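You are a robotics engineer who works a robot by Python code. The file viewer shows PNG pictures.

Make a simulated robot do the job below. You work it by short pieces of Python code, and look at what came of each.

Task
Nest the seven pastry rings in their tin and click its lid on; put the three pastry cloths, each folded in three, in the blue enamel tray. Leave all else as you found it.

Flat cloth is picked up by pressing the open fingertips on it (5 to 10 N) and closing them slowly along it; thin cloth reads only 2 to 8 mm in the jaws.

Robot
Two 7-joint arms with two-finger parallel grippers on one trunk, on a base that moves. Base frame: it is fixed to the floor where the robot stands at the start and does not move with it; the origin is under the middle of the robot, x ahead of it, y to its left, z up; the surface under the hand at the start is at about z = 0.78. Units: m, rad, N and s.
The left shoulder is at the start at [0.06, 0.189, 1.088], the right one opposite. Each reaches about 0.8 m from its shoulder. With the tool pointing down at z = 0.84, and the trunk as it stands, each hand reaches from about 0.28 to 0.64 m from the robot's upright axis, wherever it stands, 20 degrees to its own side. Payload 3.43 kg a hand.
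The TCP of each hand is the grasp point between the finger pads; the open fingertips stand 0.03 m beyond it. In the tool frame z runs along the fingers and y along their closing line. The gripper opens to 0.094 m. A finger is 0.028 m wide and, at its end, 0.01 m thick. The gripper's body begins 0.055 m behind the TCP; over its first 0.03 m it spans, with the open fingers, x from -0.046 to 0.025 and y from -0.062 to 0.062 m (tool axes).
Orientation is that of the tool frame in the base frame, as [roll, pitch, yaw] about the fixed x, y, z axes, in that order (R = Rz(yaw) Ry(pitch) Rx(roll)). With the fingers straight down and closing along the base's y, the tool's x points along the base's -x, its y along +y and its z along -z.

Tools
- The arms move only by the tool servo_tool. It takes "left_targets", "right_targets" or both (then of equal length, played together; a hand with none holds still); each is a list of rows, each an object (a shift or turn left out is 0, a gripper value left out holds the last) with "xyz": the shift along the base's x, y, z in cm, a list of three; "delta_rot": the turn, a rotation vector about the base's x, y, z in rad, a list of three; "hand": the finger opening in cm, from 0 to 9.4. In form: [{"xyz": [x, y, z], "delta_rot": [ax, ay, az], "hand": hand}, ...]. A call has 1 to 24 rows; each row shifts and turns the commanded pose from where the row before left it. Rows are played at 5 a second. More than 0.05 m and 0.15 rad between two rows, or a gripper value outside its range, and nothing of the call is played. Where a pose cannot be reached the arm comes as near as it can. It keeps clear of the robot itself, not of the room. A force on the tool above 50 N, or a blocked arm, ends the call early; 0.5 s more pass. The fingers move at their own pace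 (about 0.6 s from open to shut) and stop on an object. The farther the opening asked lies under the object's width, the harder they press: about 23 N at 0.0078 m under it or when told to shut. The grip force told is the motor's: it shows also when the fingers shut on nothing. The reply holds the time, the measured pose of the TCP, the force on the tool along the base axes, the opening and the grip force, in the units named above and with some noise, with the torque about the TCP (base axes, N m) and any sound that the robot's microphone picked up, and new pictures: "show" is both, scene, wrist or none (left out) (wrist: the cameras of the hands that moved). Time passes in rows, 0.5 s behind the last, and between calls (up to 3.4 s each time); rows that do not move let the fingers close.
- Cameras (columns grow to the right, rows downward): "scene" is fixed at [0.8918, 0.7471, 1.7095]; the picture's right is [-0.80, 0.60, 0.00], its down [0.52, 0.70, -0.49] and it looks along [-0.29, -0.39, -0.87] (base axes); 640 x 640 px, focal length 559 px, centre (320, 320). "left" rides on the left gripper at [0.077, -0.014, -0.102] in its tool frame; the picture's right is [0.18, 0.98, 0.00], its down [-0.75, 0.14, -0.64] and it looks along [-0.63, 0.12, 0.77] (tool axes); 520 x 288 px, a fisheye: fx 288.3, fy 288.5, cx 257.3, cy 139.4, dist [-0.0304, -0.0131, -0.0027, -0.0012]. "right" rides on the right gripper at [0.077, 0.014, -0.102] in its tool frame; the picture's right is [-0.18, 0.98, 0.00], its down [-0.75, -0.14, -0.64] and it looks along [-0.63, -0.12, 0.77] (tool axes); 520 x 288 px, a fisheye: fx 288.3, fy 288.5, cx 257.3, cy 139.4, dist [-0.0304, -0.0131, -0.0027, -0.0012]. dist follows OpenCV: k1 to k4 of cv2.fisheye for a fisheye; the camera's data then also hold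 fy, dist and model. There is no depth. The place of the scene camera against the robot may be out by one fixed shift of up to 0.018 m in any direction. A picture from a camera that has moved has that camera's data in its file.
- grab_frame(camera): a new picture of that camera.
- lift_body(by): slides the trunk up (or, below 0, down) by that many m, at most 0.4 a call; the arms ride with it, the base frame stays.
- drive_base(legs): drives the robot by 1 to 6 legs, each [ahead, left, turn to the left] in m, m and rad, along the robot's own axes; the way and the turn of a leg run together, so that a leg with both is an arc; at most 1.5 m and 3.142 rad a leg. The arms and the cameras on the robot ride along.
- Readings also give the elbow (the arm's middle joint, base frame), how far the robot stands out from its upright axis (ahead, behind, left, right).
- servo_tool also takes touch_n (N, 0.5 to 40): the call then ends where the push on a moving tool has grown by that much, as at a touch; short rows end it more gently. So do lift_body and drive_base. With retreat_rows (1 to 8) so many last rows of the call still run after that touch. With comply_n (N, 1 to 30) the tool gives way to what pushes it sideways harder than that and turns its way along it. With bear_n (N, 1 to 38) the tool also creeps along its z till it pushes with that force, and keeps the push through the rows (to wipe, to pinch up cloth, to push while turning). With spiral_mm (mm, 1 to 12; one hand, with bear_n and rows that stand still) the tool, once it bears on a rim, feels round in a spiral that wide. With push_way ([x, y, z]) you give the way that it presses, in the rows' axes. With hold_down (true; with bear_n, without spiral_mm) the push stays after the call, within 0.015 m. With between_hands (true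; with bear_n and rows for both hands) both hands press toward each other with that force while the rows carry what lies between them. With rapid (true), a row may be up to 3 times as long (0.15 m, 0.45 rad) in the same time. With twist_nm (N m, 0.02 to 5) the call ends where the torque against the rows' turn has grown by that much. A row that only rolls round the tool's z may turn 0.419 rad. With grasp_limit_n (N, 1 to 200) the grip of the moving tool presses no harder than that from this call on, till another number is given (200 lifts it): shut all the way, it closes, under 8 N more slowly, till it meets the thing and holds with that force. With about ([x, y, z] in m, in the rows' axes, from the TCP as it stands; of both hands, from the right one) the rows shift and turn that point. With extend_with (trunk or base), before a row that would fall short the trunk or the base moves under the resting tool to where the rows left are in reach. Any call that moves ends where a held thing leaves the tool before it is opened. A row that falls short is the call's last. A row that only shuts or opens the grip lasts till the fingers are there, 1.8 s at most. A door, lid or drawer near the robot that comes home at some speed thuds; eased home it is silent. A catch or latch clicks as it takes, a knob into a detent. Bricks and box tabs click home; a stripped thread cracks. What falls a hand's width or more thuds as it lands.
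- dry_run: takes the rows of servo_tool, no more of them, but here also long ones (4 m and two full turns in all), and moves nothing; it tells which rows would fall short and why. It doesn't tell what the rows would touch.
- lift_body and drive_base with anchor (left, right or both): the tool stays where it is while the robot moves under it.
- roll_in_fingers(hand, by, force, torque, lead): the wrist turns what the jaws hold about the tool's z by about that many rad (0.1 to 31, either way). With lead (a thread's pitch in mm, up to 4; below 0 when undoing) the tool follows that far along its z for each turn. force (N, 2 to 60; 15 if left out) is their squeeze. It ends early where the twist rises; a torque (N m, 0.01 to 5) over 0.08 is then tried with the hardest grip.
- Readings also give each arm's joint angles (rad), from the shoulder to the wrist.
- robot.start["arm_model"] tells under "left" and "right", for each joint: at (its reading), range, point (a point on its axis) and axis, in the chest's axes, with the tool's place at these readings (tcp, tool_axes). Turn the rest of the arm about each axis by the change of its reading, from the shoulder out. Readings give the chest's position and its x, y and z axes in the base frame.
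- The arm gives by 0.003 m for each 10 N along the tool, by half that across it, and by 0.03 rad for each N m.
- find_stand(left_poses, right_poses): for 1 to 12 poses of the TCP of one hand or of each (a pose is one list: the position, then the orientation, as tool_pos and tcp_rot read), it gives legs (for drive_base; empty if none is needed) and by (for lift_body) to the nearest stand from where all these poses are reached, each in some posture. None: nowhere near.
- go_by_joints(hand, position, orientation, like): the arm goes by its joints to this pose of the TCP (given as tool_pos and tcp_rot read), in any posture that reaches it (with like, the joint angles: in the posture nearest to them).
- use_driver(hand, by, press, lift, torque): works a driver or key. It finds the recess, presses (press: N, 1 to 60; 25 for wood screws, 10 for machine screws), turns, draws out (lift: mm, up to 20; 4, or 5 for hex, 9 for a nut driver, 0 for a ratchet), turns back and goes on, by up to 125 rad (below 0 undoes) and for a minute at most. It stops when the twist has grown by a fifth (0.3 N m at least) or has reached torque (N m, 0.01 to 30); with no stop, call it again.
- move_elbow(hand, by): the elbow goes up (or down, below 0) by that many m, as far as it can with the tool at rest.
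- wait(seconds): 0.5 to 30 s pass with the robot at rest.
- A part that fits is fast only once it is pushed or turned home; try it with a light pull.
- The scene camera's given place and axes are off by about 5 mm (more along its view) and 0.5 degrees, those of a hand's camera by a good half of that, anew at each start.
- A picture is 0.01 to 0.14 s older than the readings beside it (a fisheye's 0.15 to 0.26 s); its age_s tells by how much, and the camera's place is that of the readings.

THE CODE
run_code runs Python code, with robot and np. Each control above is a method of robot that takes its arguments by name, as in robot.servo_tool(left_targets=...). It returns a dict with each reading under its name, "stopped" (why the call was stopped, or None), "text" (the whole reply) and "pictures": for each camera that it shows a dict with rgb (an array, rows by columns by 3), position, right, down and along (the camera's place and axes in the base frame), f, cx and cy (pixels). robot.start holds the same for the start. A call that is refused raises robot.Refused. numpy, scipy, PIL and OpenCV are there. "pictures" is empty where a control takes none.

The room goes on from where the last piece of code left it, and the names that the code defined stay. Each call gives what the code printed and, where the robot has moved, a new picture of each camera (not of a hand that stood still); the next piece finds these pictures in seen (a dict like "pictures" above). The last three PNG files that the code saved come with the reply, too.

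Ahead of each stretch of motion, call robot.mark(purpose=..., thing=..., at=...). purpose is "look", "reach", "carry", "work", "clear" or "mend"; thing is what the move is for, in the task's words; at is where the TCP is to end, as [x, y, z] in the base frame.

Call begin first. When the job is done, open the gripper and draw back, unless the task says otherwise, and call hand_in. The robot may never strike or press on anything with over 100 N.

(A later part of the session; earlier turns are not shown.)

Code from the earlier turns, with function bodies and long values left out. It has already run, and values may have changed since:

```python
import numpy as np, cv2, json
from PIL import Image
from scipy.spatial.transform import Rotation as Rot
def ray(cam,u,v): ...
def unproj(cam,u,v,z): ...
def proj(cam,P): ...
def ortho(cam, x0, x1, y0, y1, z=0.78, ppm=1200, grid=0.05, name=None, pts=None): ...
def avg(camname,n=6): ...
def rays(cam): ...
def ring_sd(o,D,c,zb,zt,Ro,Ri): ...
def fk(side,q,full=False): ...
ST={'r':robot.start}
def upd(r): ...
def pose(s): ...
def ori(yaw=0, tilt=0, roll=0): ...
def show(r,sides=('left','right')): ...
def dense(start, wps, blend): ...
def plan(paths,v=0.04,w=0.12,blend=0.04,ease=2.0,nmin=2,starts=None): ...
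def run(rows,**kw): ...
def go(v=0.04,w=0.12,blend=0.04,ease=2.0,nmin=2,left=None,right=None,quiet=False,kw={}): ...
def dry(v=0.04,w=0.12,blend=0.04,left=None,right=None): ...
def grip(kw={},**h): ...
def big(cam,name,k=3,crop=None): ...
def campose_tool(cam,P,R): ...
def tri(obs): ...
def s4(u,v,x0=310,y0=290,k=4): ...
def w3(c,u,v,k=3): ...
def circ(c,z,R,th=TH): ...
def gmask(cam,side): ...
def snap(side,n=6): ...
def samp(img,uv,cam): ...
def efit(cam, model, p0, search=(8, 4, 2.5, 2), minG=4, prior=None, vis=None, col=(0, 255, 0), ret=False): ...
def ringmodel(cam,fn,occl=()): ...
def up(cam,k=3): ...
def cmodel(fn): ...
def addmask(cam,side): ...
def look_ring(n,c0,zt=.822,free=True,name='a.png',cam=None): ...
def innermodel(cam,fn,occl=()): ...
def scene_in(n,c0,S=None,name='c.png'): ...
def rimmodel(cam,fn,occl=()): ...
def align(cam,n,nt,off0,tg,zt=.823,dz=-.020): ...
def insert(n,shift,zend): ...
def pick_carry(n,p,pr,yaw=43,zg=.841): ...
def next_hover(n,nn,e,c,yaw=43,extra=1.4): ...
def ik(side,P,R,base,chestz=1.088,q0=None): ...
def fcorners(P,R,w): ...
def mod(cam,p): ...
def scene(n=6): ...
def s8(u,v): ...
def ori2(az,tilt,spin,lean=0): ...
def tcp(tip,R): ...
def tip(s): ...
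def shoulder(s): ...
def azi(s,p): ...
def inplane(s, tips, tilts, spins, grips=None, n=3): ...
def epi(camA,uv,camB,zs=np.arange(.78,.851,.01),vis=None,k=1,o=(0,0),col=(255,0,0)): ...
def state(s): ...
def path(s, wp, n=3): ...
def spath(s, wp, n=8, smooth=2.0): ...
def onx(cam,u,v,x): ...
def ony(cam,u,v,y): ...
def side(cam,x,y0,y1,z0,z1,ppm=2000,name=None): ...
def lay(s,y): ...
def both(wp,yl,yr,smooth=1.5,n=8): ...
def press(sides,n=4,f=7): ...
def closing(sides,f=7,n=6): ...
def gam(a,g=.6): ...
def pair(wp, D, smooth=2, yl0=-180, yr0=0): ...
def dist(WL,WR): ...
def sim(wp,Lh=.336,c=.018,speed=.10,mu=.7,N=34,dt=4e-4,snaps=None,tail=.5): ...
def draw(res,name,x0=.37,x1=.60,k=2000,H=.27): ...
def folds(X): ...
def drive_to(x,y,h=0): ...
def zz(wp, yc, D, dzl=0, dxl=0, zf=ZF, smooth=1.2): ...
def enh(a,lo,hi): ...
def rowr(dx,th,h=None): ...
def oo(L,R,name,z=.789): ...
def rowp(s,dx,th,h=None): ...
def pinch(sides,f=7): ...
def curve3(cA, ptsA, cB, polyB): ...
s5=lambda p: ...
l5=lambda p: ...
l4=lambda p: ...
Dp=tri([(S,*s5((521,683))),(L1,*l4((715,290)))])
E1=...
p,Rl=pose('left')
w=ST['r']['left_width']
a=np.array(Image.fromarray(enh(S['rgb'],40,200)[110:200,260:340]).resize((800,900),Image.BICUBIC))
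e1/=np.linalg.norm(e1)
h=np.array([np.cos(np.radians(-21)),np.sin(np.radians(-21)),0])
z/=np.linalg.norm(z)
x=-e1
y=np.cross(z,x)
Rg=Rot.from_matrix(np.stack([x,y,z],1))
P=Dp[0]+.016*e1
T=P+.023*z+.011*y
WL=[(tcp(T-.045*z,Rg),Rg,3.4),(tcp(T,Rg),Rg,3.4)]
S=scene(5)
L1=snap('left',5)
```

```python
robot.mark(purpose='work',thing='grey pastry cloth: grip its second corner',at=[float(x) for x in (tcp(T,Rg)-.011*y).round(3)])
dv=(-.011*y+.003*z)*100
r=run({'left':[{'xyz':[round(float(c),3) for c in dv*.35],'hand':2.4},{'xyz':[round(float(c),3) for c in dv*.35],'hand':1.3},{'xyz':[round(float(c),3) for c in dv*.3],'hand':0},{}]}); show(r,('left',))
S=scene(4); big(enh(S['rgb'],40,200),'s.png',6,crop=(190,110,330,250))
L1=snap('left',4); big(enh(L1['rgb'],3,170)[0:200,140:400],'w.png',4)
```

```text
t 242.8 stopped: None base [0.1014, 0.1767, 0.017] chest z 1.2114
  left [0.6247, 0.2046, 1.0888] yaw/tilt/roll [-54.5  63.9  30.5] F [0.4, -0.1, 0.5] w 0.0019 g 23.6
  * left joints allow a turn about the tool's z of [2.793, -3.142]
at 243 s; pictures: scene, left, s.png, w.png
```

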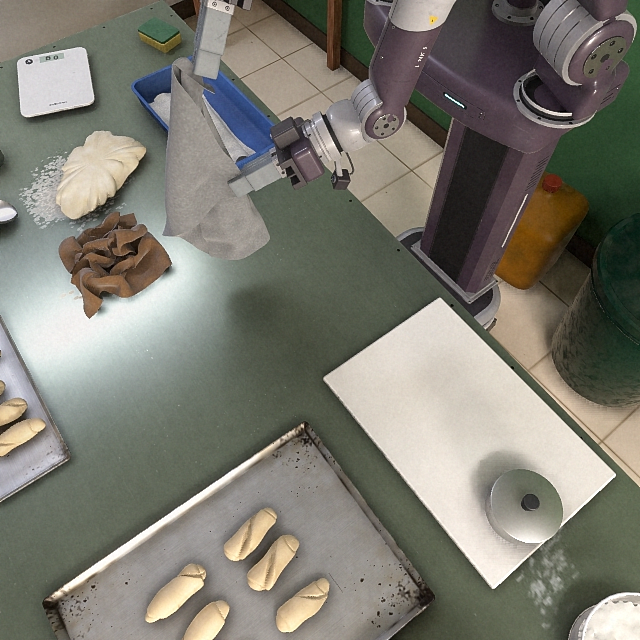

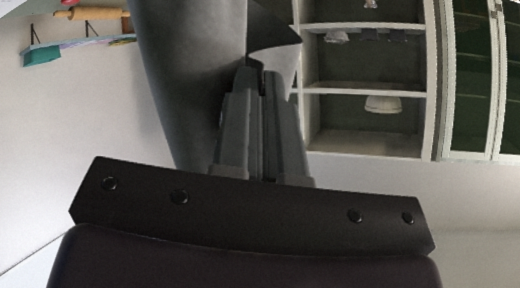

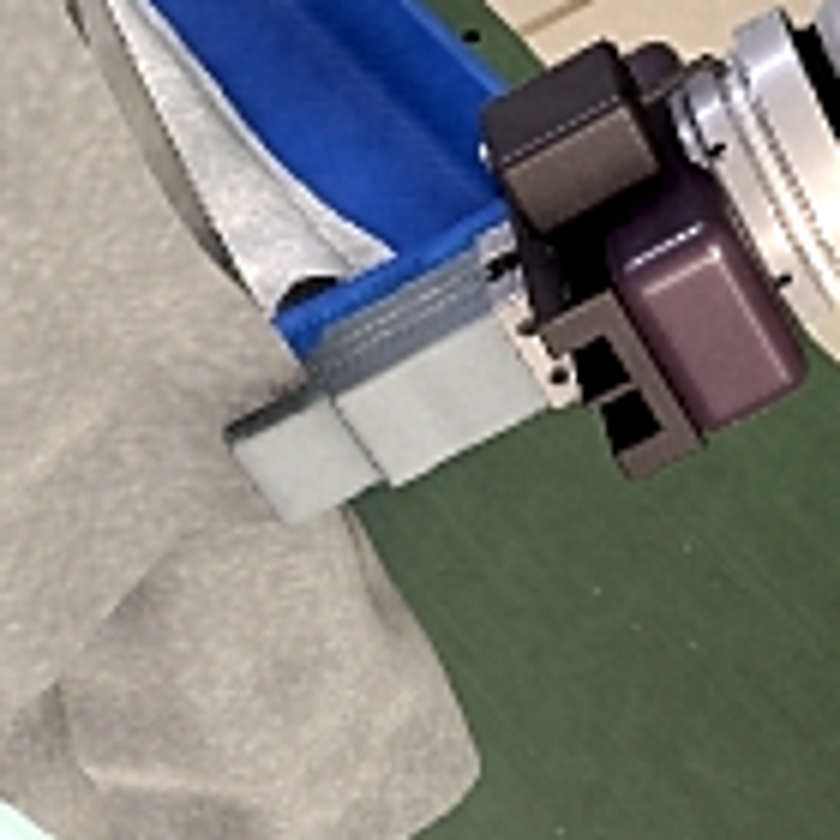

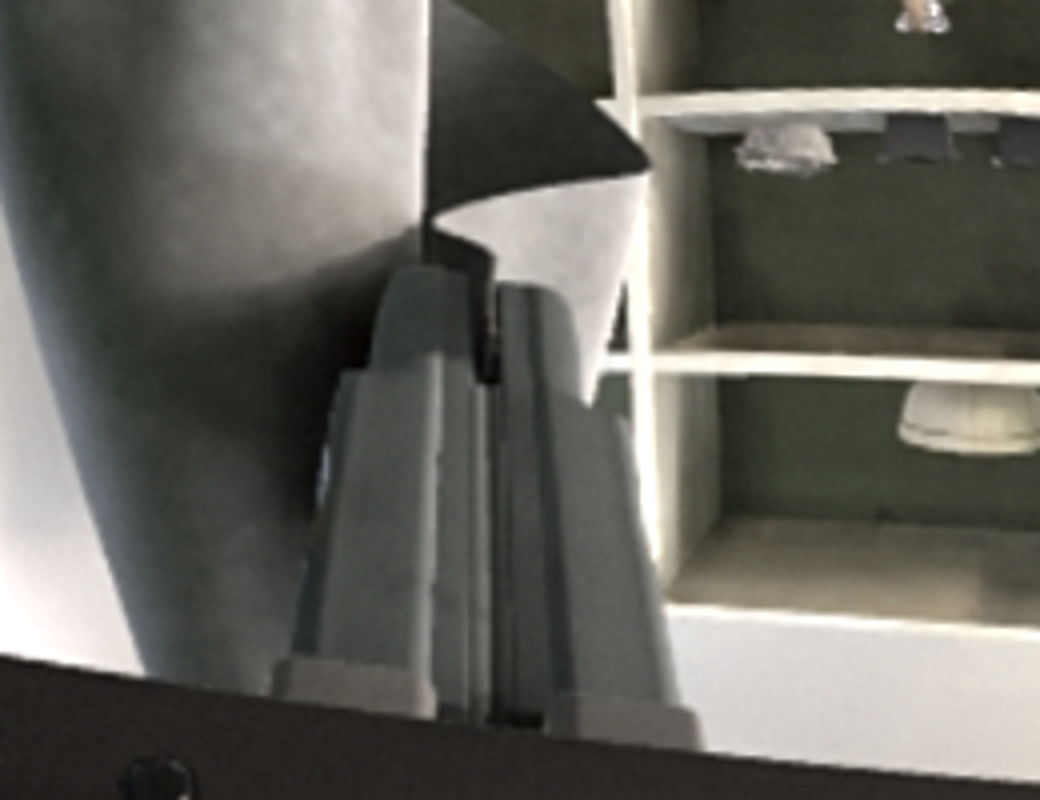

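```python
print(state('left'),state('right'))
WL=spath('left',[([0.61,0.275,1.135],44,-58),([0.56,0.294,1.21],21,-90)],smooth=2.5)
WR=spath('right',[([0.61,0.125,1.24],27,32),([0.56,0.060,1.21],21,90)],smooth=2.5)
print([round(float(np.linalg.norm((a[0]+a[1].apply([0,0,.03]))-(b[0]+b[1].apply([0,0,.03])))),3) for a,b in zip(WL,WR)])
dry(left=WL,right=WR)
```

```text
(array([0.65057355, 0.1945432 , 1.0774237 ]), np.float64(67.70308549830598), np.float64(-14.732371766902178), np.float64(-19.24864951732313)) (array([0.65019379, 0.17974384, 1.25525695]), np.float64(34.09435995422041), np.float64(-39.60203489846618), np.float64(21.655084224646917))
[0.172, 0.167, 0.164, 0.163, 0.164, 0.167, 0.171, 0.176, 0.181, 0.186, 0.192, 0.199, 0.206, 0.215, 0.224, 0.234]
N 19 every row is in reach
at 243 s; pictures: scene
```

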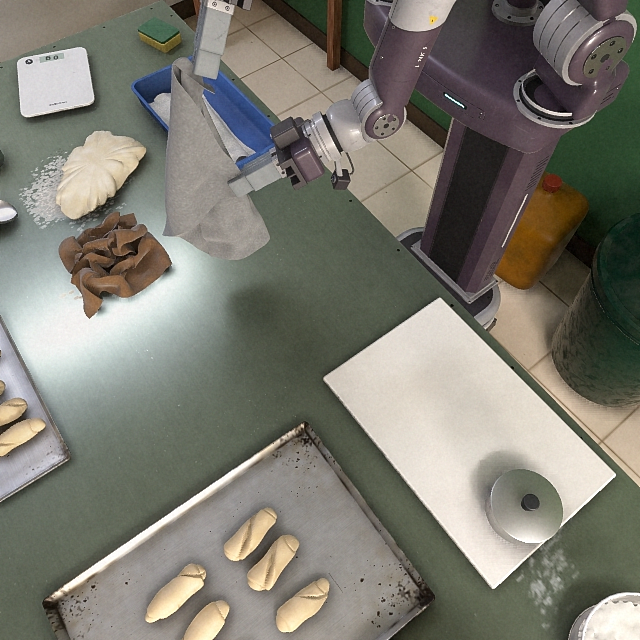

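```python
WL=spath('left',[([0.61,0.272,1.135],44,-58),([0.56,0.283,1.21],21,-90)],smooth=2.5)
WR=spath('right',[([0.61,0.125,1.24],27,32),([0.56,0.071,1.21],21,90)],smooth=2.5)
robot.mark(purpose='work',thing='grey pastry cloth: spread it between the hands',at=[0.55,0.283,1.238])
r=go(left=WL,right=WR,blend=0,v=.025,w=.11,ease=3)
S=scene(2); S=scene(2); big(enh(S['rgb'],10,200),'s.png',3.2,crop=(150,0,450,340))
L=snap('left',3); R=snap('right',3)
big(enh(np.vstack([L['rgb'],R['rgb']]),10,170),'w.png',2)
```

```text
rows 21
t 247.6 stopped: None base [0.1014, 0.1767, 0.017] chest z 1.2124
  left [0.5499, 0.2849, 1.2371] yaw/tilt/roll [-90.9   4.4  20.6] F [0.4, -0.1, -0.2] w 0.0019 g 23.0
  right [0.5491, 0.0692, 1.2382] yaw/tilt/roll [ 90.8   4.1 -20.4] F [-0.2, 0.5, 0.3] w 0.0015 g 23.7
  * left joints allow a turn about the tool's z of [1.571, -4.363]
  * right joints allow a turn about the tool's z of [4.363, -1.571]
at 250 s; pictures: scene, right, left, s.png, w.png
```

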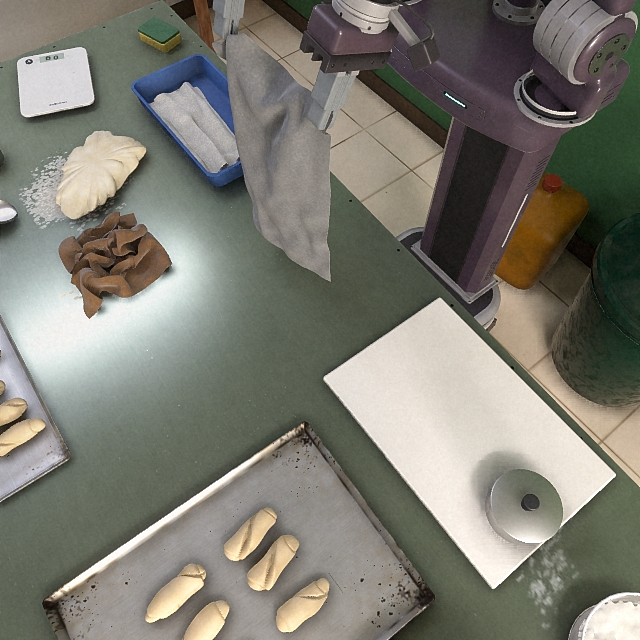

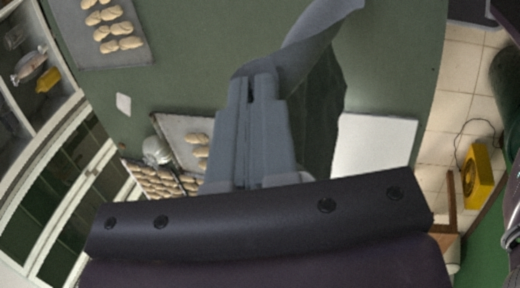

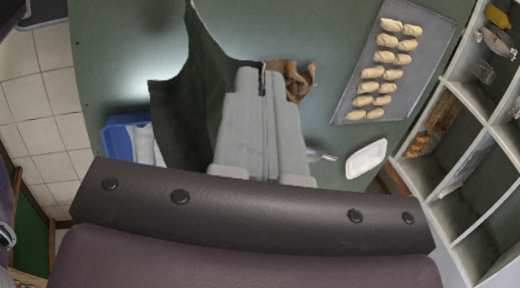

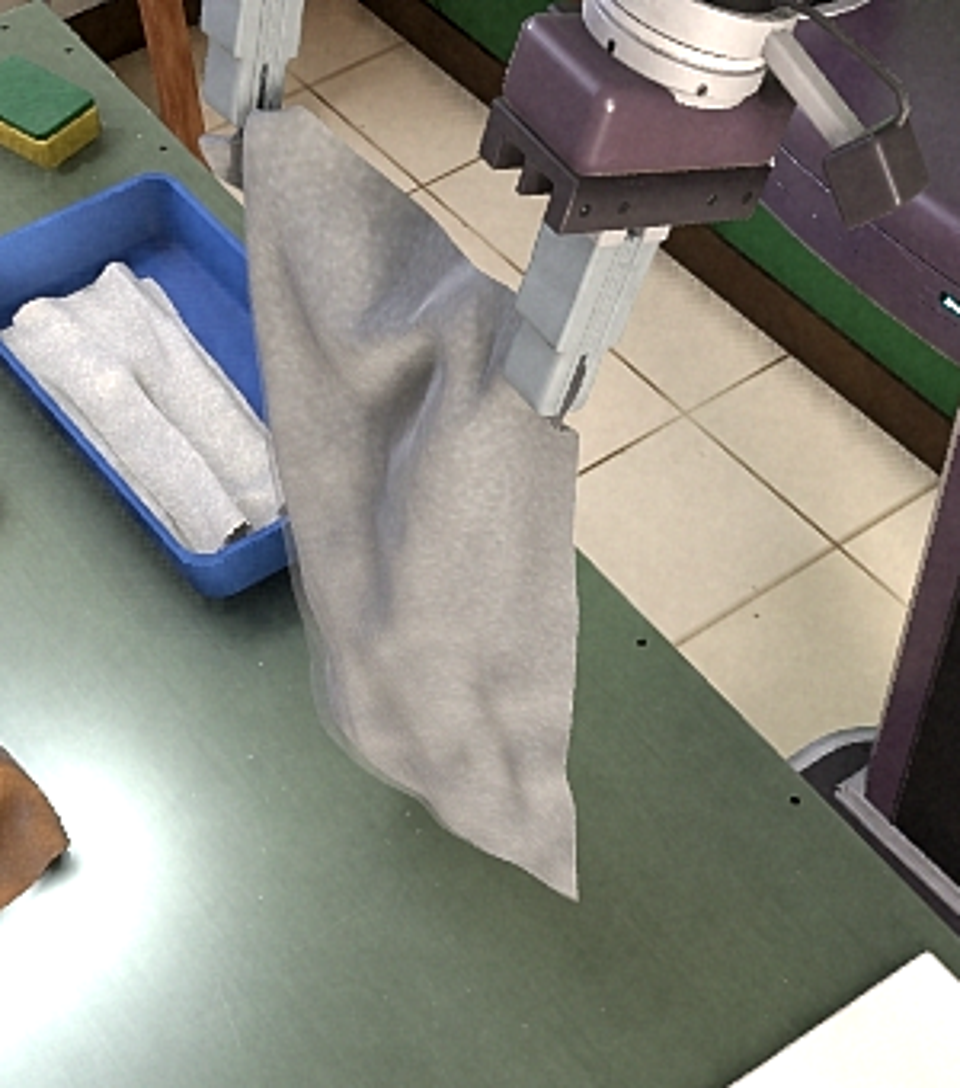

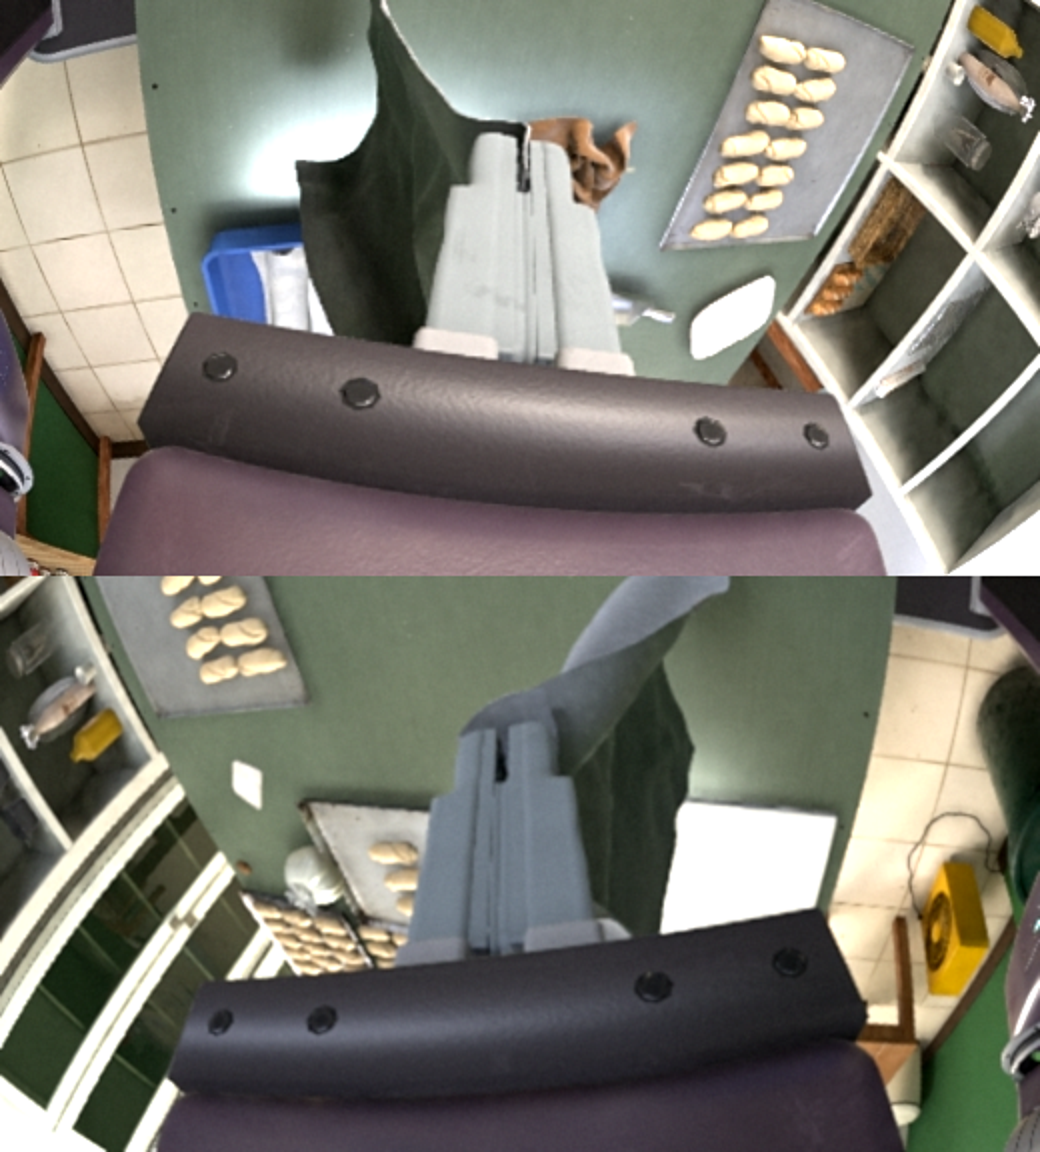

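```python
S=scene(6); L=snap('left',5); R=snap('right',5)
big(enh(S['rgb'],30,190),'s.png',4,crop=(190,0,370,300))
big(enh(np.vstack([L['rgb'][0:190,110:330],R['rgb'][0:190,190:410]]),5,130),'w.png',3.2)
side(dict(S,rgb=enh(S['rgb'],20,200)),0.56,-0.02,0.36,0.80,1.28,ppm=2000,name='o.png')
print(tip('left'),tip('right'))
```

```text
[0.56042135 0.2825734  1.209102  ] [0.55951548 0.07136702 1.21014965]
at 250 s; pictures: s.png, w.png, o.png
```

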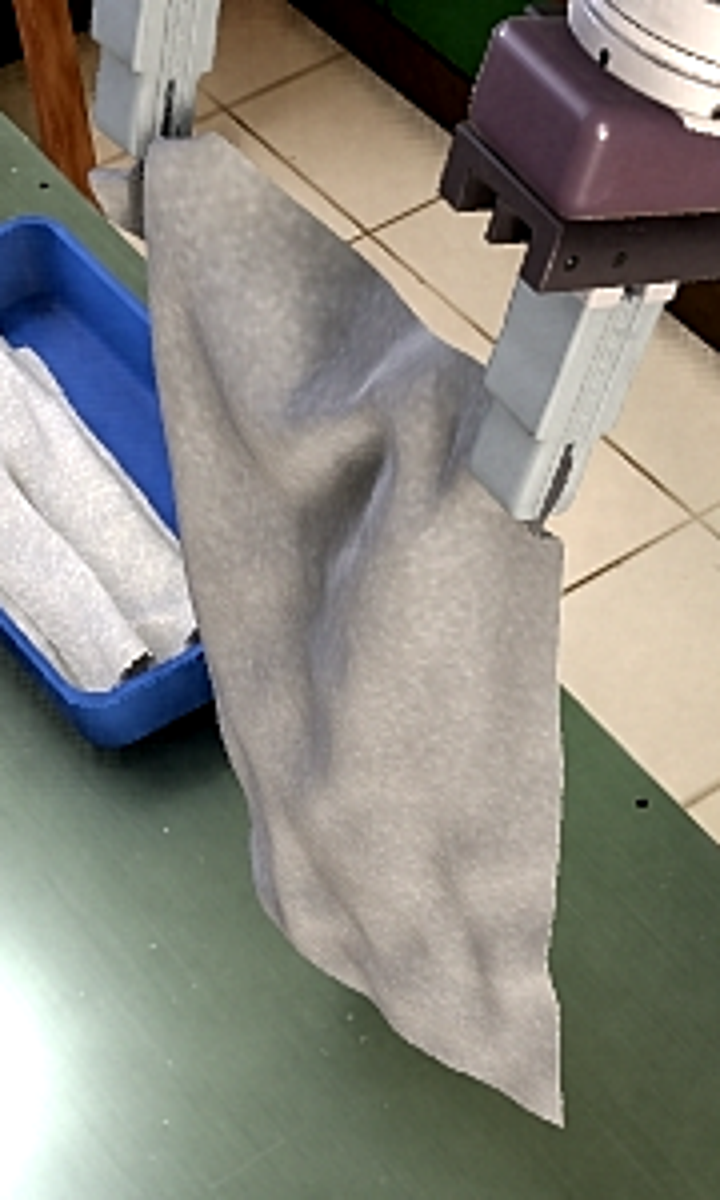

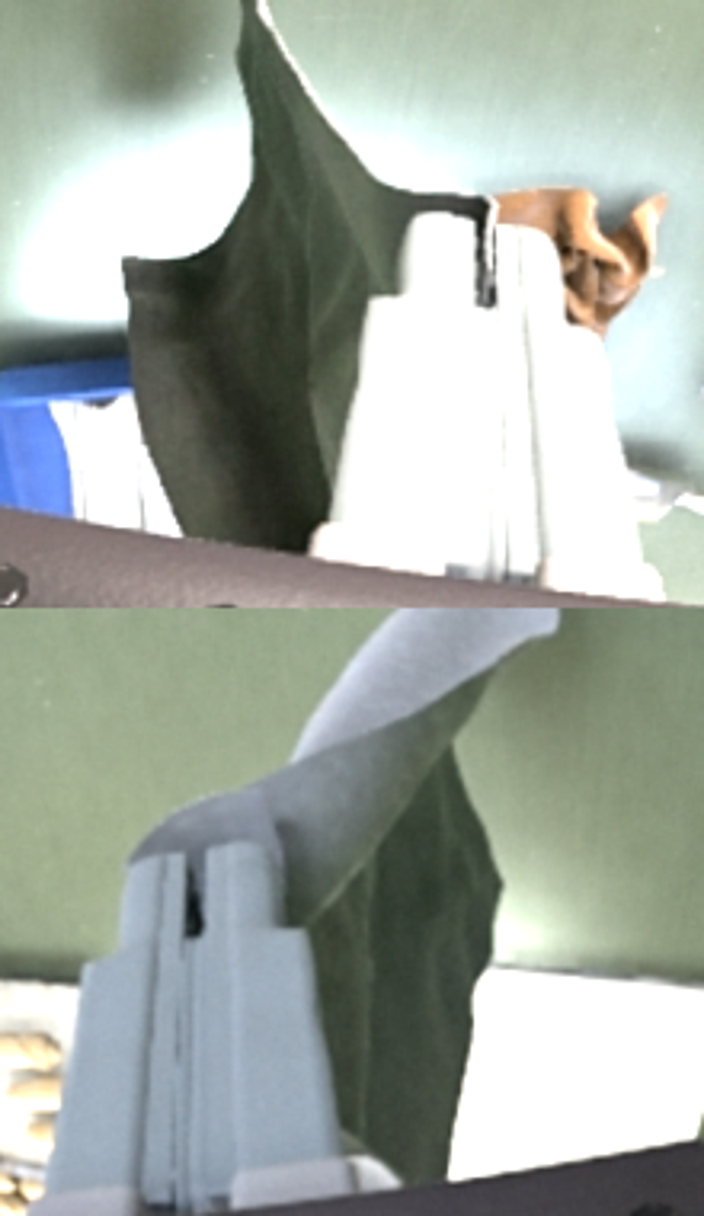

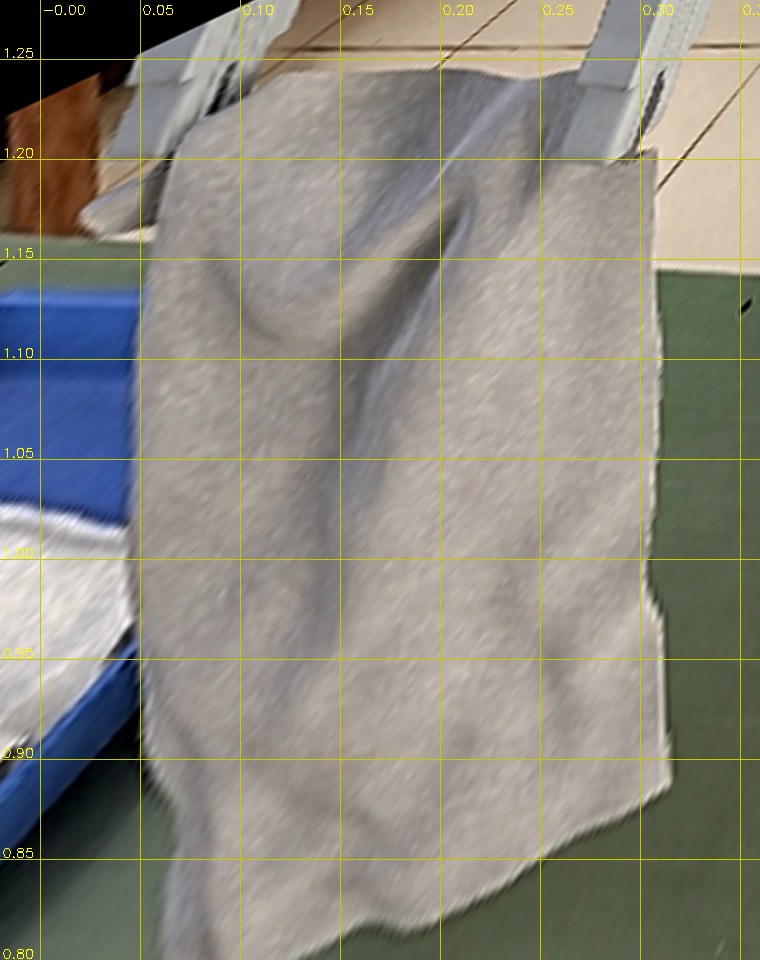

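```python
n=5
r=run({'left':[{'xyz':[0,.29,0]}]*n,'right':[{'xyz':[0,-.29,0]}]*n},touch_n=3); show(r,('left','right'))
S=scene(2); S=scene(4); L=snap('left',4); R=snap('right',4)
big(enh(S['rgb'],30,190),'s.png',3.6,crop=(190,0,370,300))
big(enh(np.vstack([L['rgb'][0:190,110:330],R['rgb'][0:190,190:410]]),5,130),'w.png',3)
print(tip('left'),tip('right'))
```

```text
t 251.8 stopped: None base [0.1014, 0.1767, 0.017] chest z 1.2125
  left [0.5497, 0.2995, 1.2379] yaw/tilt/roll [-90.9   4.4  20.7] F [0.5, -0.4, 0.1] w 0.0019 g 23.2
  right [0.5491, 0.0546, 1.2385] yaw/tilt/roll [ 90.8   4.2 -20.5] F [-0.3, 0.7, -0.1] w 0.0015 g 23.0
  * left joints allow a turn about the tool's z of [1.571, -4.363]
  * right joints allow a turn about the tool's z of [4.363, -1.571]
[0.56027751 0.29717414 1.20992311] [0.55957133 0.05679431 1.21047258]
at 253 s; pictures: scene, right, left, s.png, w.png
```

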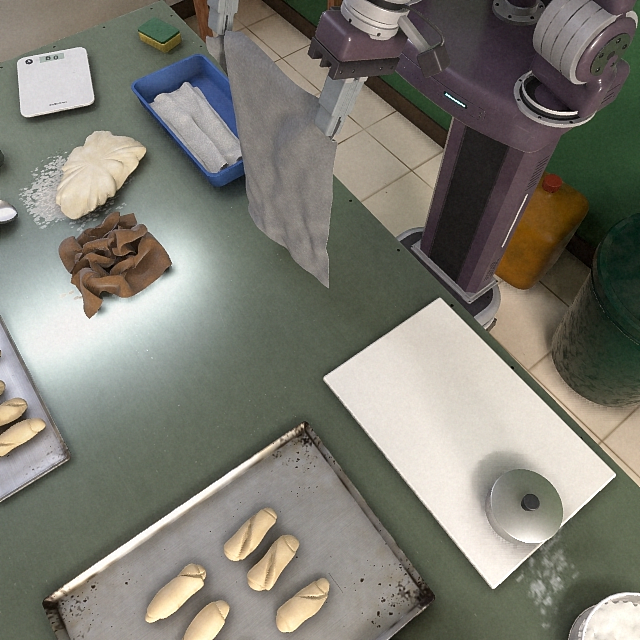

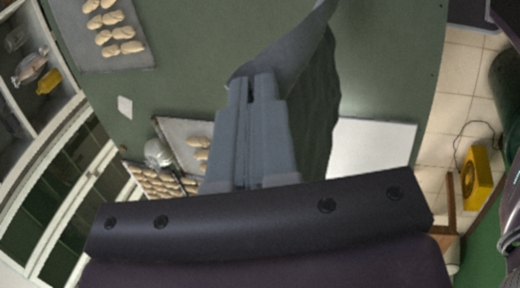

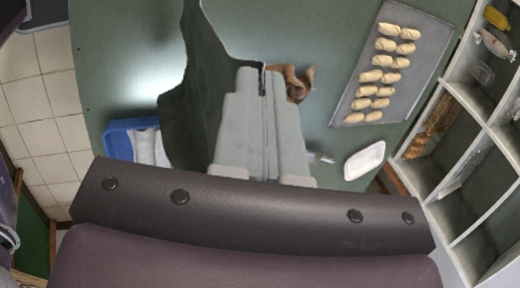

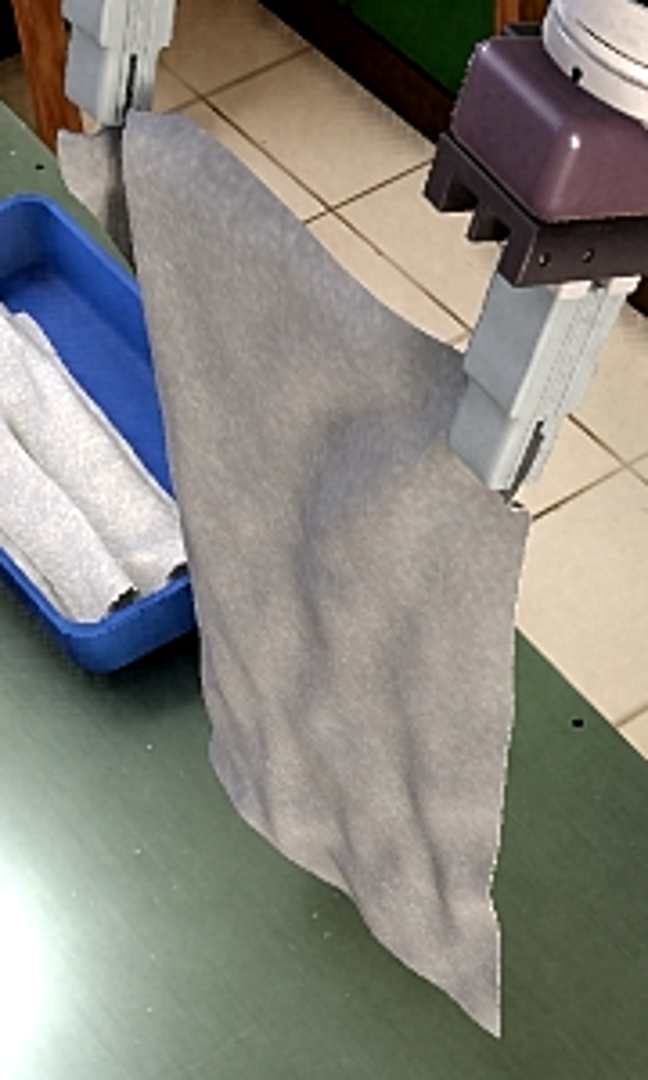

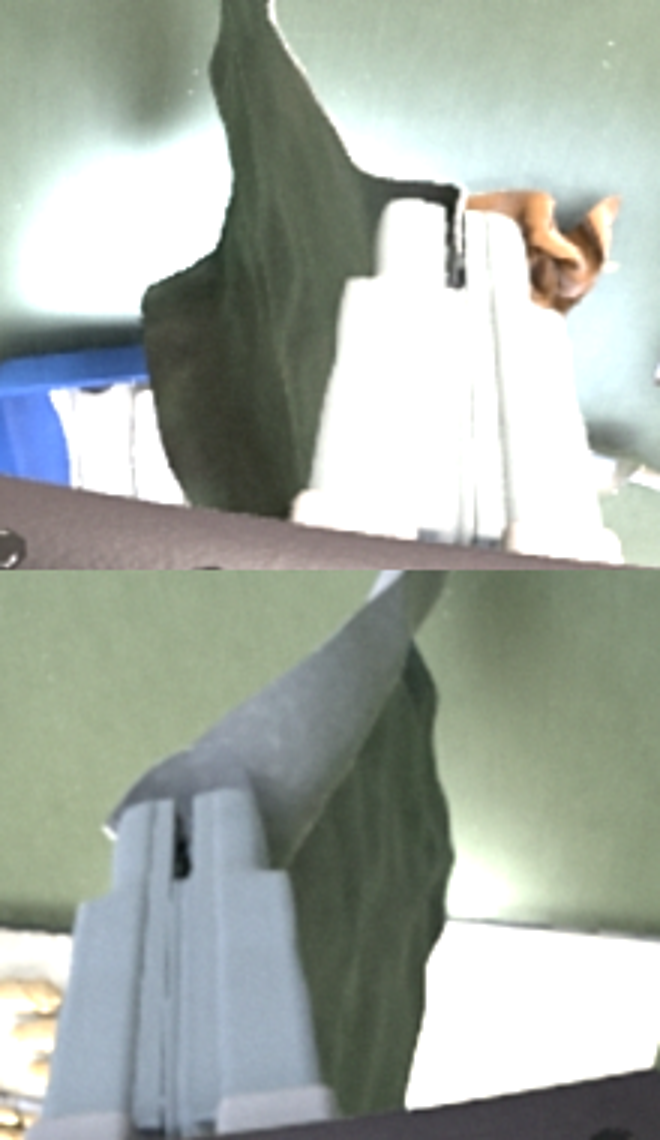

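```python
B_=tri([(S,190+500/3.6,1036/3.6),(R,190+452/3,(855-570)/3)]); print('B',B_)
l3=lambda p:(110+p[0]/3,p[1]/3); s36=lambda p:(190+p[0]/3.6,p[1]/3.6); r3=lambda p:(190+p[0]/3,(p[1]-570)/3)
hemS=[s36(p) for p in((500,1036),(440,985),(385,945),(350,895),(290,862),(245,820),(212,765),(208,740))]
print('hem by left/scene'); curve3(L,[l3(p) for p in((220,5),(211,65),(225,130),(233,190),(218,250))],S,hemS)
print('hem by right/scene'); curve3(R,[r3(p) for p in((452,855),(440,780),(437,710),(412,645))],S,hemS)
for z in (.84,.85,.86,.87,.88): print(unproj(L,*l3((146,292)),z).round(3))
big(enh(L['rgb'][0:170,130:260],3,70),'w.png',6)
```

```text
B (array([0.56014829, 0.31173617, 0.86504768]), [0.8, 0.8])
hem by left/scene
[0.57  0.228 0.856] [0.1, 0.1] t=2.01
[0.568 0.191 0.859] [0.2, 0.2] t=3.06
[0.579 0.148 0.857] [0.1, 0.1] t=4.22
[0.585 0.113 0.871] [0.1, 0.1] t=5.38
[0.576 0.077 0.88 ] [1.6, 1.6] t=7.00
hem by right/scene
[0.56  0.312 0.865] [0.8, 0.8] t=0.00
[0.566 0.257 0.861] [0.1, 0.1] t=1.27
[0.567 0.213 0.851] [0.1, 0.1] t=2.32
[0.578 0.165 0.86 ] [0.1, 0.1] t=3.80
[0.533 0.016 0.84 ]
[0.532 0.024 0.85 ]
[0.532 0.031 0.86 ]
[0.531 0.039 0.87 ]
[0.53  0.047 0.88 ]
at 253 s; pictures: w.png
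```

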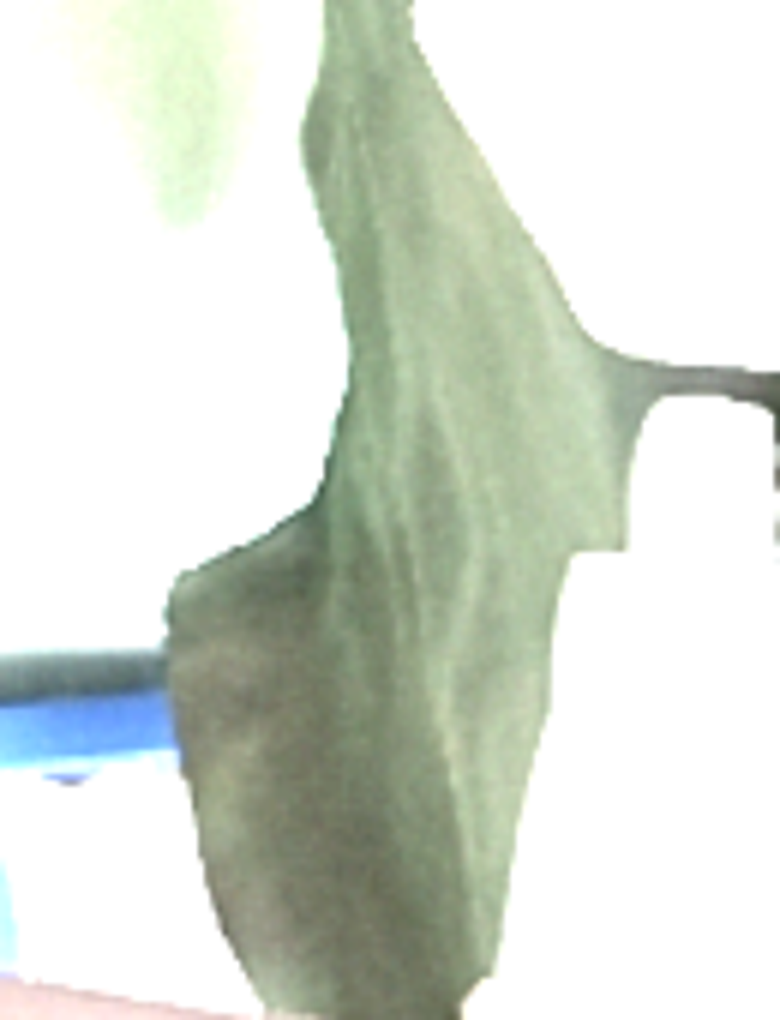

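```python
robot.mark(purpose='carry',thing='grey pastry cloth to the blue enamel tray',at=[0.53,-0.11,1.238])
r=drive_to(.075,-.225)
print(tip('left'),tip('right'))
YC,D=-.228,.246; ZG=.790
WL,WR=zz([(0.47,0.412,16),(0.44,0.39,14),(0.435,0.365,12)],YC,D,zf=ZG,smooth=2)
dry(left=WL,right=WR)
WL2,WR2=zz([(0.47,0.412,16),(0.44,0.39,14),(0.435,0.365,12),(0.412,0.346,10),(0.435,0.338,10),(0.49,0.29,9),(0.548,0.236,8)],YC,D,zf=ZG)
dry(left=WL2,right=WR2,v=.02)
```

```text
t 255.9 stopped: None base [0.0738, -0.2169, 0.004] chest z 1.2125
  left [0.5213, -0.1011, 1.2373] yaw/tilt/roll [-91.7   4.5  20.6] F [0.3, -0.2, 0.4] w 0.0019 g 23.0
  right [0.517, -0.3461, 1.2385] yaw/tilt/roll [ 89.9   4.1 -20.5] F [-0.2, 0.9, 0.1] w 0.0015 g 23.4
[ 0.53178608 -0.10362963  1.20930637] [ 0.52750497 -0.34412956  1.21046854]
N 5 every row is in reach
N 19 every row is in reach
at 257 s; pictures: scene, right, left
```

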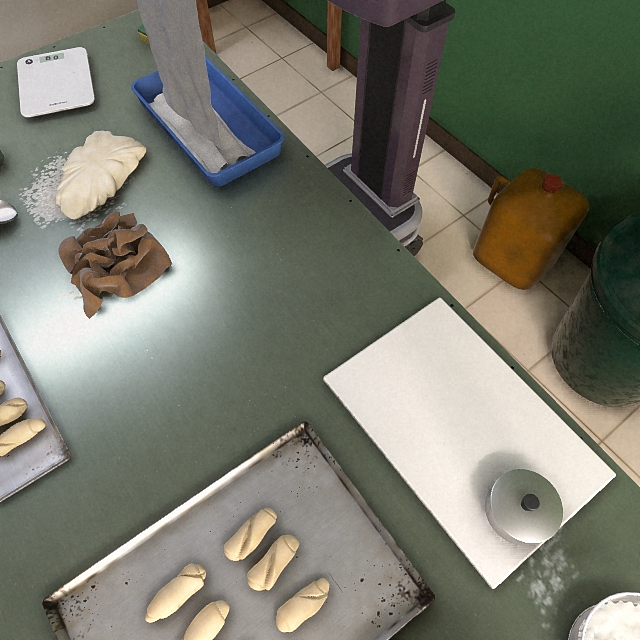

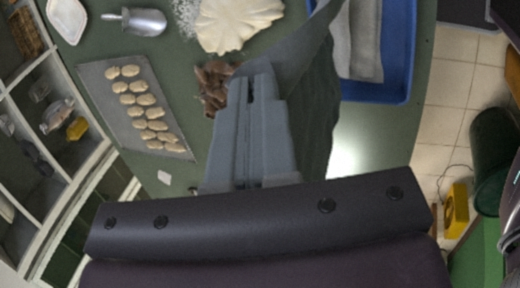

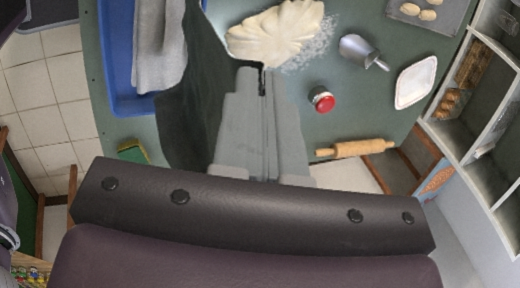

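```python
WL,WR=zz([(0.465,0.412,16),(0.44,0.39,14),(0.437,0.365,12)],YC,D,zf=ZG,smooth=2)
robot.mark(purpose='carry',thing='grey pastry cloth to the blue enamel tray',at=[0.431,-0.105,1.184])
r=go(left=WL,right=WR,blend=0,v=.012,ease=3.5)
S=scene(2); S=scene(5); L=snap('left',4); R=snap('right',4)
big(enh(S['rgb'],20,190),'s.png',5.5,crop=(120,0,300,195))
big(enh(np.vstack([L['rgb'][0:190,80:380],R['rgb'][0:190,160:460]]),5,150),'w.png',3)
```

```text
rows 14
t 261.2 stopped: None base [0.0738, -0.2168, 0.004] chest z 1.2149
  left [0.4299, -0.106, 1.1845] yaw/tilt/roll [-90.3   2.7  11.9] F [0.2, -0.6, 0.1] w 0.0019 g 23.1
  right [0.4297, -0.3533, 1.1848] yaw/tilt/roll [ 90.2   2.2 -12.2] F [-0.2, 0.2, 0.3] w 0.0015 g 22.9
  * left joints allow a turn about the tool's z of [1.571, -4.189]
  * right joints allow a turn about the tool's z of [4.363, -1.571]
at 262 s; pictures: scene, right, left, s.png, w.png
```

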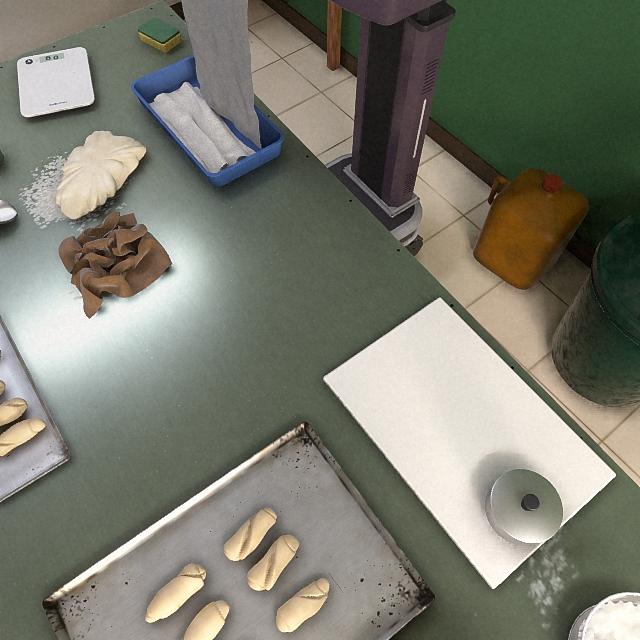

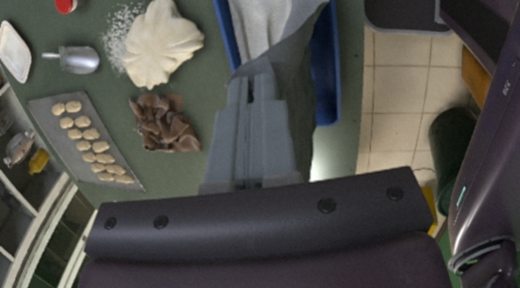

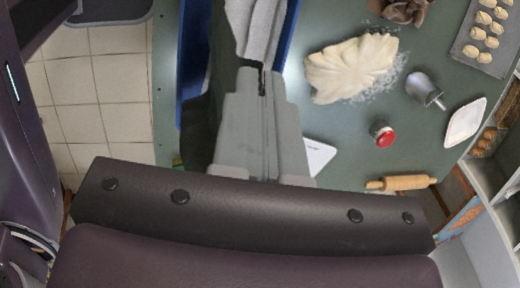

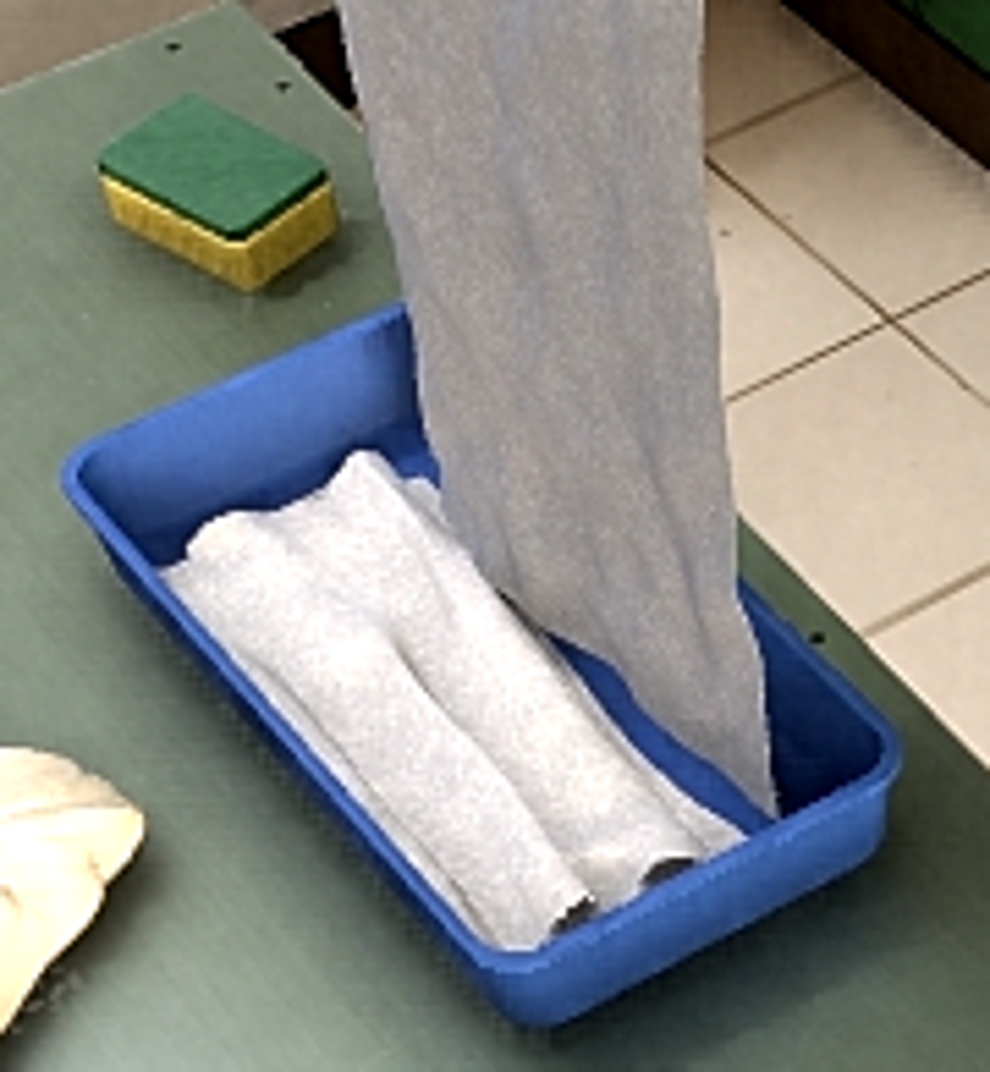

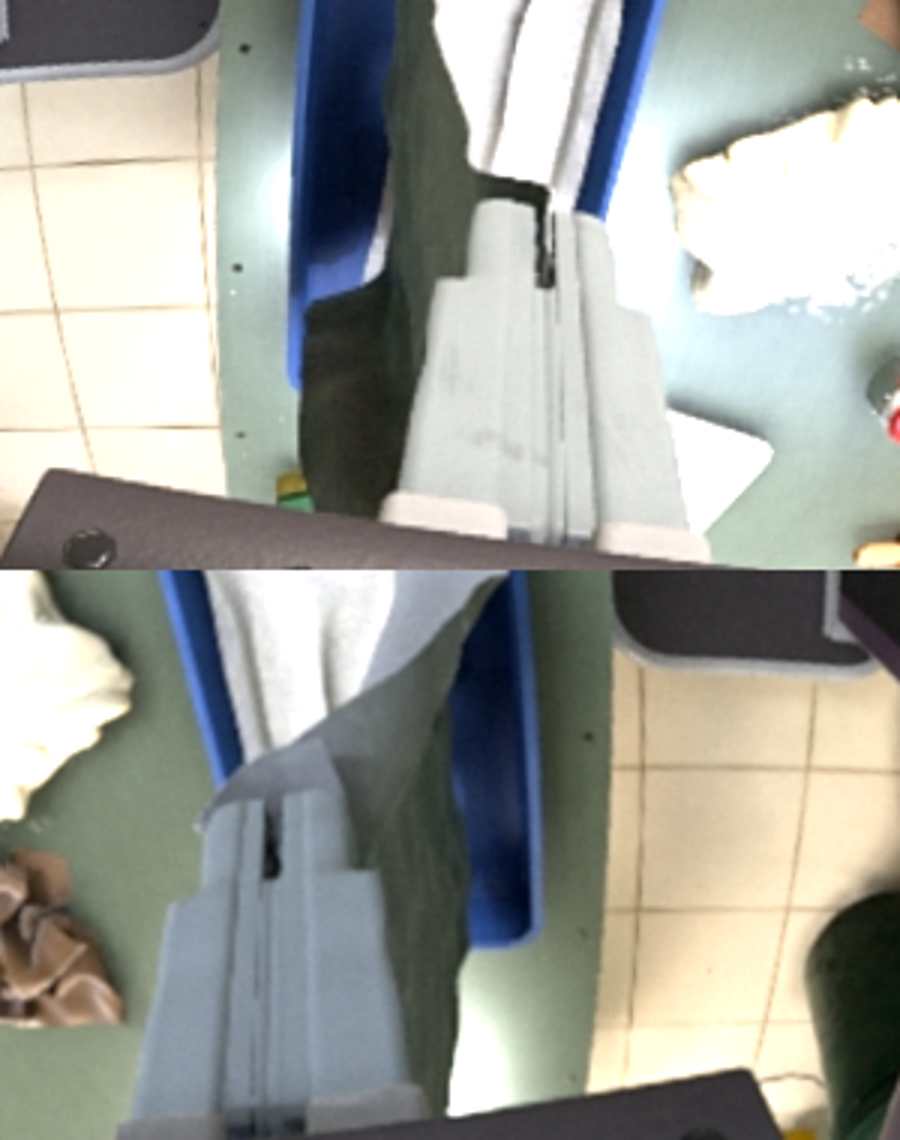

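```python
WL,WR=zz([(0.418,0.349,10),(0.436,0.337,10),(0.492,0.289,9),(0.550,0.234,8)],YC,D,zf=ZG)
robot.mark(purpose='work',thing='grey pastry cloth, folded in three into the tray',at=[0.546,-0.105,1.054])
r=go(left=WL,right=WR,blend=0,v=.011,ease=2)
S=scene(5); L=snap('left',4); R=snap('right',4)
big(enh(S['rgb'],20,190),'s.png',5.5,crop=(120,0,300,195))
big(enh(np.vstack([L['rgb'][0:190,60:360],R['rgb'][0:190,160:460]]),5,150),'w.png',3)
def o2(L,R,z,name='o.png',x0=.38,x1=.62,lo=10,hi=170):
    a=ortho(dict(L,rgb=enh(L['rgb'],lo,hi)),x0,x1,-0.30,-0.04,z=z,ppm=2200,grid=.02); b=ortho(dict(R,rgb=enh(R['rgb'],lo,hi*.9)),x0,x1,-0.45,-0.19,z=z+.003,ppm=2200,grid=.02)
    Image.fromarray(np.hstack([a,b])).save(name)
o2(L,R,.79)
```

```text
rows 20
t 266.2 stopped: None base [0.0738, -0.2168, 0.004] chest z 1.215
  left [0.5463, -0.1037, 1.0531] yaw/tilt/roll [-90.2   1.7   7.9] F [-0.2, -1.7, 0.1] w 0.0019 g 23.4
  right [0.5463, -0.3528, 1.0535] yaw/tilt/roll [89.9  1.3 -7.8] F [-0.3, 1.9, 0.5] w 0.0015 g 22.9
  * left joints allow a turn about the tool's z of [1.571, -4.363]
  * right joints allow a turn about the tool's z of [4.363, -1.571]
at 267 s; pictures: scene, right, left, s.png, w.png, o.png
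```

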